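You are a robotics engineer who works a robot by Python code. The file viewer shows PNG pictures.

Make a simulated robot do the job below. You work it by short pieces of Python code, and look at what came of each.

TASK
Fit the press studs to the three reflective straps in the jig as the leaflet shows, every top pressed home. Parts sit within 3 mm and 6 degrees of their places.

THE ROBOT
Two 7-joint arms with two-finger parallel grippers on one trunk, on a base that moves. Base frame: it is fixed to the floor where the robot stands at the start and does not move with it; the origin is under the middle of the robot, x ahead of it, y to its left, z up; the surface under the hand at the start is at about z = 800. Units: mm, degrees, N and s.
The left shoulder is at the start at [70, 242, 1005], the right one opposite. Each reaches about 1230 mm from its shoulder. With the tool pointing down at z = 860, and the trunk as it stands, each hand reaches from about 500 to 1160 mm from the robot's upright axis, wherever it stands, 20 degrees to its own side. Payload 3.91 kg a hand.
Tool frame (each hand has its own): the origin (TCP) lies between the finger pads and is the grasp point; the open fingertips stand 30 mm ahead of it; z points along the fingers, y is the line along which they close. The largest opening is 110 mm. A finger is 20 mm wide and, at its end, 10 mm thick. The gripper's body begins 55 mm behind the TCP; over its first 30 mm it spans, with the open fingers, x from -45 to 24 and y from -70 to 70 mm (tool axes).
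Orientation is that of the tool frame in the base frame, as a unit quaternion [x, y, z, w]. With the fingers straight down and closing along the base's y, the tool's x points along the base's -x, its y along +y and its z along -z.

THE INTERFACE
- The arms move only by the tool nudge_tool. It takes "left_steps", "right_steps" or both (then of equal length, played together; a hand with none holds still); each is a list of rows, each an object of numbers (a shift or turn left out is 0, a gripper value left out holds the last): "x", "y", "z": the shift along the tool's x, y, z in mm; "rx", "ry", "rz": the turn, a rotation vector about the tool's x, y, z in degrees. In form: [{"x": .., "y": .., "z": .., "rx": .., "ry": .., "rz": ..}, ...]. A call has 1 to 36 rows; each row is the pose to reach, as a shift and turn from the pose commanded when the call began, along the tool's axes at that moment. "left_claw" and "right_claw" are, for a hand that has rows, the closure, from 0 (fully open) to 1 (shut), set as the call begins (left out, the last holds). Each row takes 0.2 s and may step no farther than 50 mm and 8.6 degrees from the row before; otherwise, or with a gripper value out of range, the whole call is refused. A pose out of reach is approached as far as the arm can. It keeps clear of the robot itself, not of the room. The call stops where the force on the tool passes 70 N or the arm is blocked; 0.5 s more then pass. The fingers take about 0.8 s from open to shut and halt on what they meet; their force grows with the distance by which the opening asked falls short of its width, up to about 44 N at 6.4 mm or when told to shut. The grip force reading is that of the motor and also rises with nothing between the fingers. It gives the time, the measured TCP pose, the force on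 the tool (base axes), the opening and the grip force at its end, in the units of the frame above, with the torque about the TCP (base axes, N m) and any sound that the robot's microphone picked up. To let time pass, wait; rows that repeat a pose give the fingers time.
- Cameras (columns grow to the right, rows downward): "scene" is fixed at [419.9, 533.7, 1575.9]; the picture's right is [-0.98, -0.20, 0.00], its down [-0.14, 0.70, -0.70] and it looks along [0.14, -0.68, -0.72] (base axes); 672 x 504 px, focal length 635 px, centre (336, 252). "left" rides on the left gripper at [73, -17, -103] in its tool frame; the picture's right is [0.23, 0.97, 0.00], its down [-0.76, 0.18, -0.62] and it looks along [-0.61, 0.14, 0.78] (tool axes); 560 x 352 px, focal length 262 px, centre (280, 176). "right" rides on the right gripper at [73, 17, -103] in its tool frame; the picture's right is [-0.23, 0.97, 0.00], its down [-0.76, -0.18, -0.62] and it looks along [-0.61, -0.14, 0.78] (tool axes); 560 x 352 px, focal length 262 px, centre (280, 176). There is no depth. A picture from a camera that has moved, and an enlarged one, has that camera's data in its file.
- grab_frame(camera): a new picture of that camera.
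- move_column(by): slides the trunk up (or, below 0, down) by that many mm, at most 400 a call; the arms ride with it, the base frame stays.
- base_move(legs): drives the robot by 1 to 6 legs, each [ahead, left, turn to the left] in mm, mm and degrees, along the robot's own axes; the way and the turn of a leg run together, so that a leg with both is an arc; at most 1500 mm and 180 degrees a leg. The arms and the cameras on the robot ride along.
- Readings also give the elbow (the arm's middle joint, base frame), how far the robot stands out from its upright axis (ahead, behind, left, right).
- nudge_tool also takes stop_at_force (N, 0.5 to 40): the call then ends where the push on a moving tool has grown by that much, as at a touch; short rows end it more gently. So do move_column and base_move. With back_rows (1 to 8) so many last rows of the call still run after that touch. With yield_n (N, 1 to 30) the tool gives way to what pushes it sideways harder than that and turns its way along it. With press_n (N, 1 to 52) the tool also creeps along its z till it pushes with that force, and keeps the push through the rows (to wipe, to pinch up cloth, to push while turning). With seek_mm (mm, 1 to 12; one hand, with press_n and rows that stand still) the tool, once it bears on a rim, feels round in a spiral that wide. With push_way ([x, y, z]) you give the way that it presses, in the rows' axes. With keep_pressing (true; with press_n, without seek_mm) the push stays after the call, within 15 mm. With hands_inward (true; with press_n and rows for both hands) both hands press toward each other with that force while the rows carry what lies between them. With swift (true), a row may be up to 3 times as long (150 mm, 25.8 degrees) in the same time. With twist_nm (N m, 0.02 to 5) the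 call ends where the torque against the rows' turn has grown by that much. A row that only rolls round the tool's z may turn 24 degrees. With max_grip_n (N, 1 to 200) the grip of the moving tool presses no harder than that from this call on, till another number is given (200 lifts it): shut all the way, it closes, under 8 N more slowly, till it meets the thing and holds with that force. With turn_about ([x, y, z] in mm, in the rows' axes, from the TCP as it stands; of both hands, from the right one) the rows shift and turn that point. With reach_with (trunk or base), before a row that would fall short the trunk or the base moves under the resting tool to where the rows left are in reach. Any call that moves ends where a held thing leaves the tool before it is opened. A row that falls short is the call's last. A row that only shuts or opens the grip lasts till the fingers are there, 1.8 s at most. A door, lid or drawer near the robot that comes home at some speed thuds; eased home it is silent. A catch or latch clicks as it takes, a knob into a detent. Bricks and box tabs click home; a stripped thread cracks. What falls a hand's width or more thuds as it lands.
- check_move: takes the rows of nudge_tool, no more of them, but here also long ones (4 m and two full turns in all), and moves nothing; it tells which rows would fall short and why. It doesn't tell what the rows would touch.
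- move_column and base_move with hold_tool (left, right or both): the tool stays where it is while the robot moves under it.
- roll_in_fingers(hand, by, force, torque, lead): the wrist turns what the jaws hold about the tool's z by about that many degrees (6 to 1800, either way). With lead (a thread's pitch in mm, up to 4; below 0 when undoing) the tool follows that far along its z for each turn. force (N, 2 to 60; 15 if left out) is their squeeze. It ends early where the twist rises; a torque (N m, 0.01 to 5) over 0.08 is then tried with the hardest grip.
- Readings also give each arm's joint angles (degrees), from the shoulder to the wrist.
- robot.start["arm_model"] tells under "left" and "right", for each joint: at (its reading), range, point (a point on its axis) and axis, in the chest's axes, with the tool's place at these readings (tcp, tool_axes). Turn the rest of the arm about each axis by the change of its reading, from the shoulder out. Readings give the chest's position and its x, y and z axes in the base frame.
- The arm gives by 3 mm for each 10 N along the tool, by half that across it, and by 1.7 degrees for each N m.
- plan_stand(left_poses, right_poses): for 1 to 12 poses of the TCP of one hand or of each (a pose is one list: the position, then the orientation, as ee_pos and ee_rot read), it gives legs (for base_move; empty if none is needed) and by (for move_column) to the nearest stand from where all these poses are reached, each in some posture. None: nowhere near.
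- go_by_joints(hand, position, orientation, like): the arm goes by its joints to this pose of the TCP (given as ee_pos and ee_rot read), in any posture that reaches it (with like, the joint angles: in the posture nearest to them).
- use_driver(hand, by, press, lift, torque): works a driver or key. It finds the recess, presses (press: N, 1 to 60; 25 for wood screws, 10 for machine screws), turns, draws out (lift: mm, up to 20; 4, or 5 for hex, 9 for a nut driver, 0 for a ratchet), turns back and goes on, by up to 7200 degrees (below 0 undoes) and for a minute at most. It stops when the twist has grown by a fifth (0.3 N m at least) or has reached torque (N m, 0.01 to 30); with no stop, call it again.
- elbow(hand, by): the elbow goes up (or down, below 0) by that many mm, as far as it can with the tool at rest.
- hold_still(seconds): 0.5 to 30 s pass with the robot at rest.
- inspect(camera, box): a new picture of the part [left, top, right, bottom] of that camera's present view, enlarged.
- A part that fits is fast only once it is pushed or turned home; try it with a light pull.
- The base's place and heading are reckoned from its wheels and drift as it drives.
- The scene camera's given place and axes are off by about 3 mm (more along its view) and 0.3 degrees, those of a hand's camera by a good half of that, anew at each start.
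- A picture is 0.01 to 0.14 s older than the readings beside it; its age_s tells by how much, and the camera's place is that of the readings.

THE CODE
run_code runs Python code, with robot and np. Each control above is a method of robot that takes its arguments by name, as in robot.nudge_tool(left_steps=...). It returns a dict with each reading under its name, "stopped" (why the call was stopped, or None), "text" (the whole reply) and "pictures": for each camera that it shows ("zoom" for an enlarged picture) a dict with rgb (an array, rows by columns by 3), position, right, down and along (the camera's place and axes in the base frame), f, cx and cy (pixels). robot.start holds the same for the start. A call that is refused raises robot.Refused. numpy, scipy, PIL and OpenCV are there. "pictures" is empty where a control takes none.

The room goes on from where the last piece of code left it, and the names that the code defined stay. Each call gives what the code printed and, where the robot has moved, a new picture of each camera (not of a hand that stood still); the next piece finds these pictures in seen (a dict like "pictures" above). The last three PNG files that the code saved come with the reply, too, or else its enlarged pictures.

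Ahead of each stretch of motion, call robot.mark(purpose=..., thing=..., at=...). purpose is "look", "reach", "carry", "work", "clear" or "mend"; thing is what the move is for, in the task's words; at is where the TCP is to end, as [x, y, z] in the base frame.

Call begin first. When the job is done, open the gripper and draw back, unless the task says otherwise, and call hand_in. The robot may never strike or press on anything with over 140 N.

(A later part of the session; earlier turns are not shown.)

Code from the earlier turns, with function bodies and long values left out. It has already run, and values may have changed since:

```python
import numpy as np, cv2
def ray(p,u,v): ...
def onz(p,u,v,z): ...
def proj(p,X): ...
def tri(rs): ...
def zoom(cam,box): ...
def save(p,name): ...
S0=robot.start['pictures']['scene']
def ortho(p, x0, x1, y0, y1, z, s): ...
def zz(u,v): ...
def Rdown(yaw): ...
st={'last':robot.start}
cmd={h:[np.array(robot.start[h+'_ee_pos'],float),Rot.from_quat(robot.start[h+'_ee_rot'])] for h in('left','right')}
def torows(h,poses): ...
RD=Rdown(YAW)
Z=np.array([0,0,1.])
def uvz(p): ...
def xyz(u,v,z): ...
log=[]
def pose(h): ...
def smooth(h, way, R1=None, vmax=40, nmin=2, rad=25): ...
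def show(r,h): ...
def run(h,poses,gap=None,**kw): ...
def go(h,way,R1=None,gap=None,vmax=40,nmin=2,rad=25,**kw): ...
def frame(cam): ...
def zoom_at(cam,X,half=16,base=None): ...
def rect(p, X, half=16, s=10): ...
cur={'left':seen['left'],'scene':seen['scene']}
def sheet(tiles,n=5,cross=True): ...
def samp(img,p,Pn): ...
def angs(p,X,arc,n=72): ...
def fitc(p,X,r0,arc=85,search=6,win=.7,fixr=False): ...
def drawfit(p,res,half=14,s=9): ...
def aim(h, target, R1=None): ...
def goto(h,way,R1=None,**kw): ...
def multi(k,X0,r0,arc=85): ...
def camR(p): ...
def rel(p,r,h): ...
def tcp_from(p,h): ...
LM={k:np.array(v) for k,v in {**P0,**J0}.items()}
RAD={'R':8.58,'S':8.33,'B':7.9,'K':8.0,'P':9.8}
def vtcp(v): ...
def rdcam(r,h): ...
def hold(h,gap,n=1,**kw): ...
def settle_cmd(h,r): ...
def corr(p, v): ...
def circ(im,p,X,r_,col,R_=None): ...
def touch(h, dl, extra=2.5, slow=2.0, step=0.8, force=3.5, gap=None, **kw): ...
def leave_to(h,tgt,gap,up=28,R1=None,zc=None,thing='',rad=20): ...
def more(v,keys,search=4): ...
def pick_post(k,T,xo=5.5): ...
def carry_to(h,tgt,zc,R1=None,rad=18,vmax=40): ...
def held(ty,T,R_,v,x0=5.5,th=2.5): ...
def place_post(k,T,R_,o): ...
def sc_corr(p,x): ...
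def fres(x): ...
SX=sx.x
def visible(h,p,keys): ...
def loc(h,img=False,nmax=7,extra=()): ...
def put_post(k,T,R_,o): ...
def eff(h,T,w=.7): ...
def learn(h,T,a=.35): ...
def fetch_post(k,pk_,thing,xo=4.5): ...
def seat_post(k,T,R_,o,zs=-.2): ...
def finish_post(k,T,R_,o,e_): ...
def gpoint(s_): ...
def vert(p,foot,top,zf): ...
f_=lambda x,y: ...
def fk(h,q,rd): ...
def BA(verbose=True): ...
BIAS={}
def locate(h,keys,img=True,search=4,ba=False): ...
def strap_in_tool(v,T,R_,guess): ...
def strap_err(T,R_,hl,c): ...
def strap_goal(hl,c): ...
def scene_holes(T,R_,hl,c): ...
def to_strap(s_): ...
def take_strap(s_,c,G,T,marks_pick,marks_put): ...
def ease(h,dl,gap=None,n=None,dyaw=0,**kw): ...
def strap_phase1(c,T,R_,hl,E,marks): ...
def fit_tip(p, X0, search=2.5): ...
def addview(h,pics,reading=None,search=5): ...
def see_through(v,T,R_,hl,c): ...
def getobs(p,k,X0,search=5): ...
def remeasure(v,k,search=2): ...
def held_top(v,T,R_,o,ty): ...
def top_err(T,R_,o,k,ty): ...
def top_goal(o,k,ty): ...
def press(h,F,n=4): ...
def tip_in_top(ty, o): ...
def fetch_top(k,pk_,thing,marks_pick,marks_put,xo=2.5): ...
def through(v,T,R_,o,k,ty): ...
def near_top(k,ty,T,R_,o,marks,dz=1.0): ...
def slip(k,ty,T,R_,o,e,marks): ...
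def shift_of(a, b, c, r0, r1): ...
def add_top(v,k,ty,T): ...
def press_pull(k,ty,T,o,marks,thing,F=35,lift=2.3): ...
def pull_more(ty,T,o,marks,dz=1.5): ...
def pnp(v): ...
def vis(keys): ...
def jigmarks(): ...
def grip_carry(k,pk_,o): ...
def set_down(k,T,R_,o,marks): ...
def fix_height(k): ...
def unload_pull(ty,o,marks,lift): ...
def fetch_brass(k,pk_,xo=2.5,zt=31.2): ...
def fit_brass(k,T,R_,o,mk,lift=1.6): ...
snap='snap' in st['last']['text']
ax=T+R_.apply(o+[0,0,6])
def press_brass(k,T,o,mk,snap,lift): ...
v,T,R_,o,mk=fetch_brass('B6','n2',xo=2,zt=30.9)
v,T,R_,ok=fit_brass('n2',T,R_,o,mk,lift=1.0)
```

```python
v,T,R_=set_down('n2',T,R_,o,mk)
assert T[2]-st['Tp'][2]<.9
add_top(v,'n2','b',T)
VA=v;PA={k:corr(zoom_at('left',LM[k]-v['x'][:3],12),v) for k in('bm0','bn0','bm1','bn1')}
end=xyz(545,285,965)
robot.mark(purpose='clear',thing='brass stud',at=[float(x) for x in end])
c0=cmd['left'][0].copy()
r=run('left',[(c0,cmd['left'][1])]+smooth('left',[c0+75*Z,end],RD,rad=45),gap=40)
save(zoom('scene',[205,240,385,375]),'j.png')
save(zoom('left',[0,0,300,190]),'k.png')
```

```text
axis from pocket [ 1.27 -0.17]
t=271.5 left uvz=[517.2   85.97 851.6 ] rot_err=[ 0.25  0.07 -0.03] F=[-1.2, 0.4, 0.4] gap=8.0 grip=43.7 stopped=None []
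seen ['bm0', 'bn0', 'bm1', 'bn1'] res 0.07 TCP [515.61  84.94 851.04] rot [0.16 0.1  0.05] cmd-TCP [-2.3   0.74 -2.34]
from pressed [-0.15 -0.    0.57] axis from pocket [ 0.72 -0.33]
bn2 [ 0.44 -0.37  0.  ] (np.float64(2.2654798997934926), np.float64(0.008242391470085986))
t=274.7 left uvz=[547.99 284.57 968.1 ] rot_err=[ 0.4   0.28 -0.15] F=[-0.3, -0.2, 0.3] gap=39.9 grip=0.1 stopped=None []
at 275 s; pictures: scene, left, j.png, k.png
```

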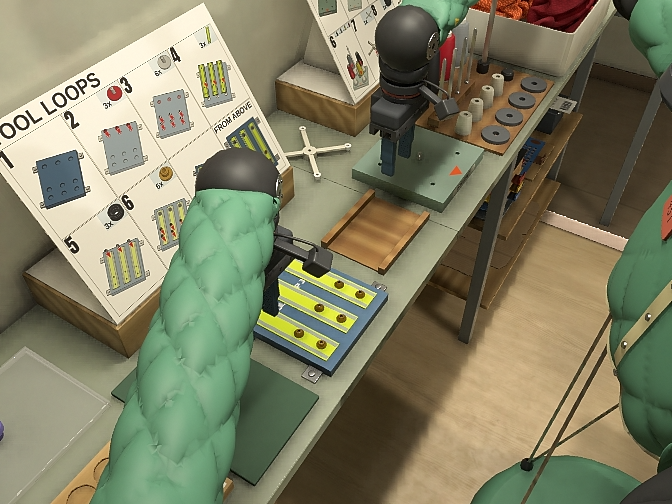

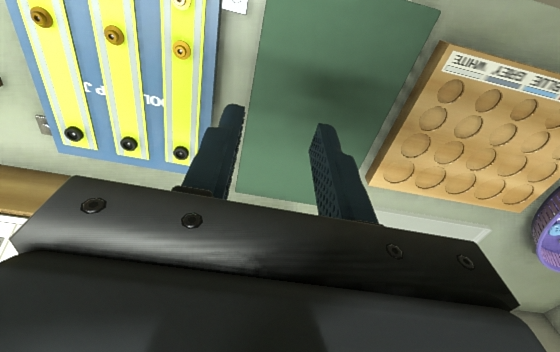

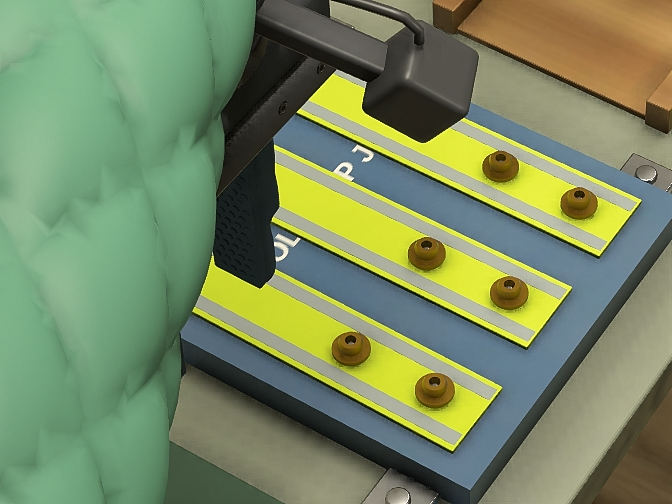

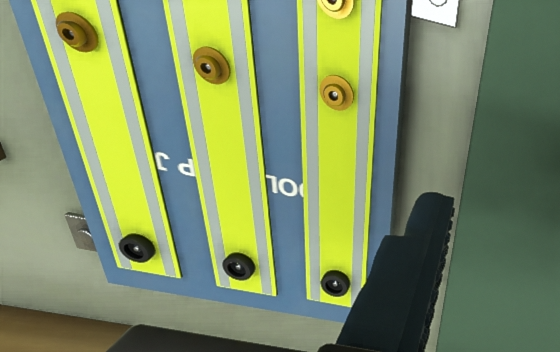

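```python
cur['left']=frame('left');cur['scene']=frame('scene');cur['right']=frame('right')
tiles=[];rows=[]
for k in('kr0','kr1','kr2','bm0','bm1','bm2'):
    ty='K' if k[0]=='k' else 'b'
    p=zoom_at('left',LM[k]-BIAS['left'][:3],12);res=fitc(p,LM[k]-BIAS['left'][:3],RAD[ty],arc=180,search=4,win=.4);tiles.append(drawfit(p,res,12,9));rows.append((k,uvz(res[0]-LM[k[1:]])[:2],res[1]))
m=np.mean([x[1] for x in rows],0)
for k,d,r_ in rows:print('left ',k,d-m,round(r_,2))
rows=[]
for k in('bm0','bm1','bm2','bn0','bn1','bn2'):
    p=sc_corr(zoom_at('scene',LM[k],10),SX);X0=np.r_[LM[k[1:]][:2],LM[k][2]];res=fitc(p,X0,2.25,arc=180,search=3,win=.4,fixr=True);tiles.append(drawfit(p,res,12,9));rows.append((k,uvz(res[0]-X0)[:2]))
m=np.mean([x[1] for x in rows],0)
for k,d in rows:print('scene',k,d-m)
save(sheet(tiles,6,False),'s.png')
save(zoom('scene',[285,272,385,362]),'j.png')
Sn=cur['scene'];save(np.vstack([np.hstack([cv2.resize(x['rgb'][0:170,380:580],None,fx=3,fy=3,interpolation=cv2.INTER_CUBIC) for x in(S0,Sn)]),np.hstack([cv2.resize(x['rgb'][110:280,270:470],None,fx=3,fy=3,interpolation=cv2.INTER_CUBIC) for x in(S0,Sn)])]),'c.png')
print([ (r_['time_s'],l) for h_,r_ in log for l in r_['text'].split('\n') if 'heard' in l or 'leant' in l])
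```

```text
left  kr0 [0.08 0.18] 5.13
left  kr1 [ 0.17 -0.21] 5.15
left  kr2 [-0.13 -0.63] 5.15
left  bm0 [-0.14  0.98] 2.24
left  bm1 [0.52 0.16] 2.26
left  bm2 [-0.49 -0.48] 2.27
scene bm0 [-0.33  0.67]
scene bm1 [0.56 0.13]
scene bm2 [-0.2  -0.25]
scene bn0 [-0.4   0.07]
scene bn1 [ 0.17 -0.32]
scene bn2 [ 0.21 -0.29]
[(104.9, 'the right forearm leant on something, up to 26 N'), (161.0, 'heard: snap'), (176.5, 'heard: snap'), (189.7, 'heard: snap'), (201.9, 'heard: snap'), (213.0, 'heard: snap'), (226.6, 'heard: snap'), (240.3, 'heard: snap'), (255.2, 'heard: snap'), (269.2, 'heard: snap')]
at 275 s; pictures: s.png, j.png, c.png
```

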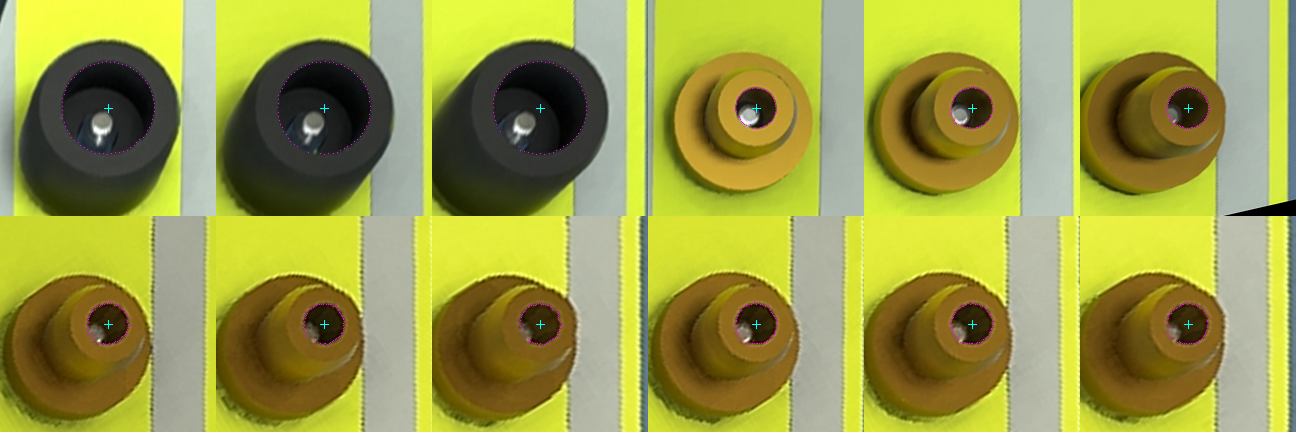

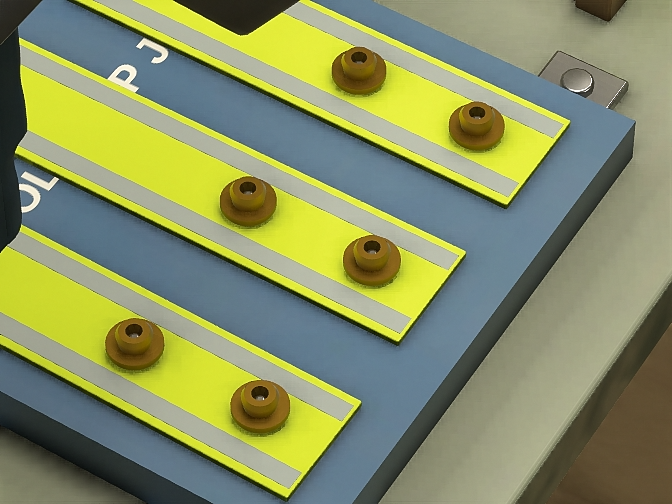

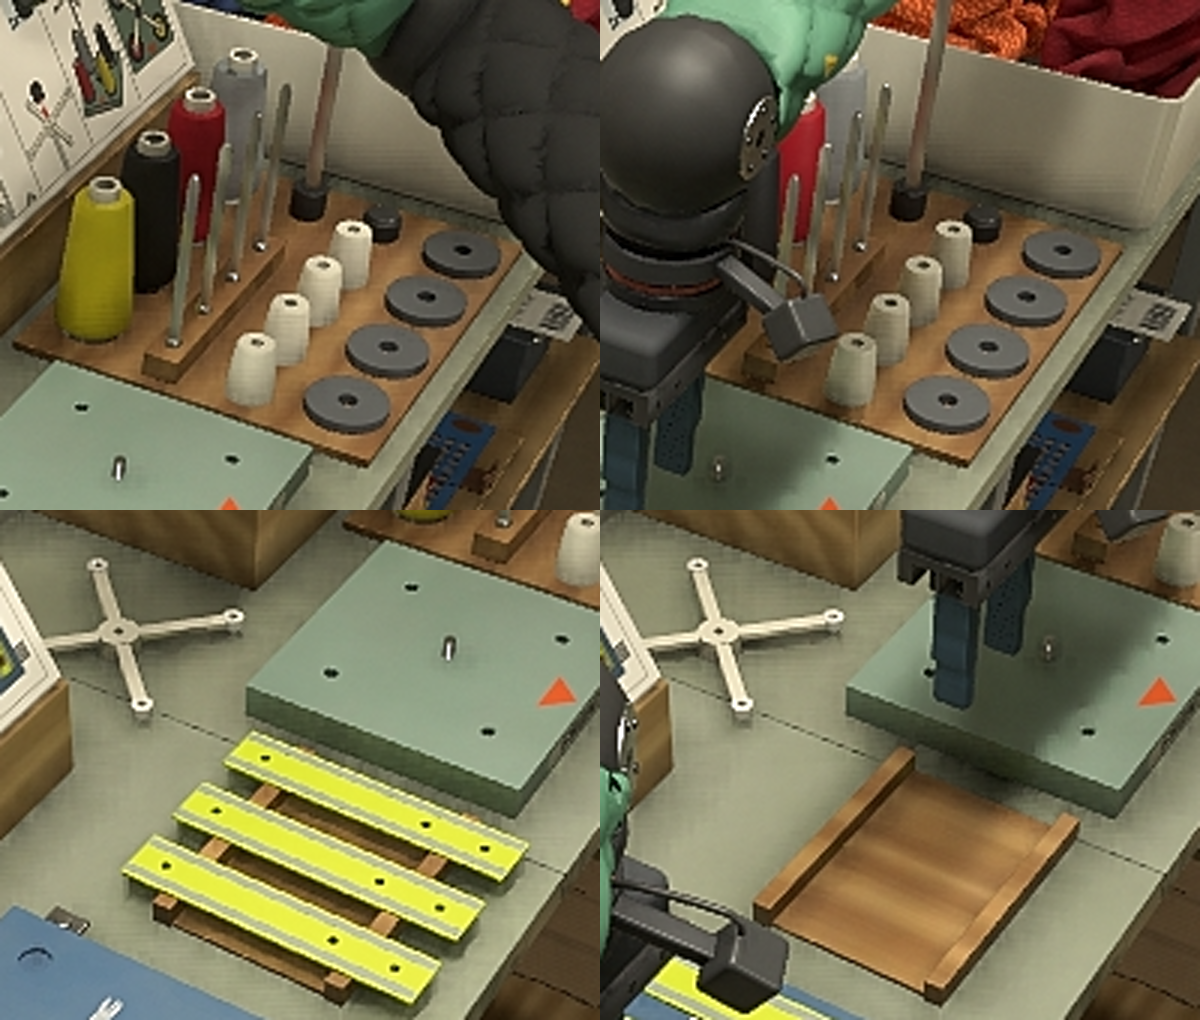

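Request:
hand_in()

```text
Handed in.
```

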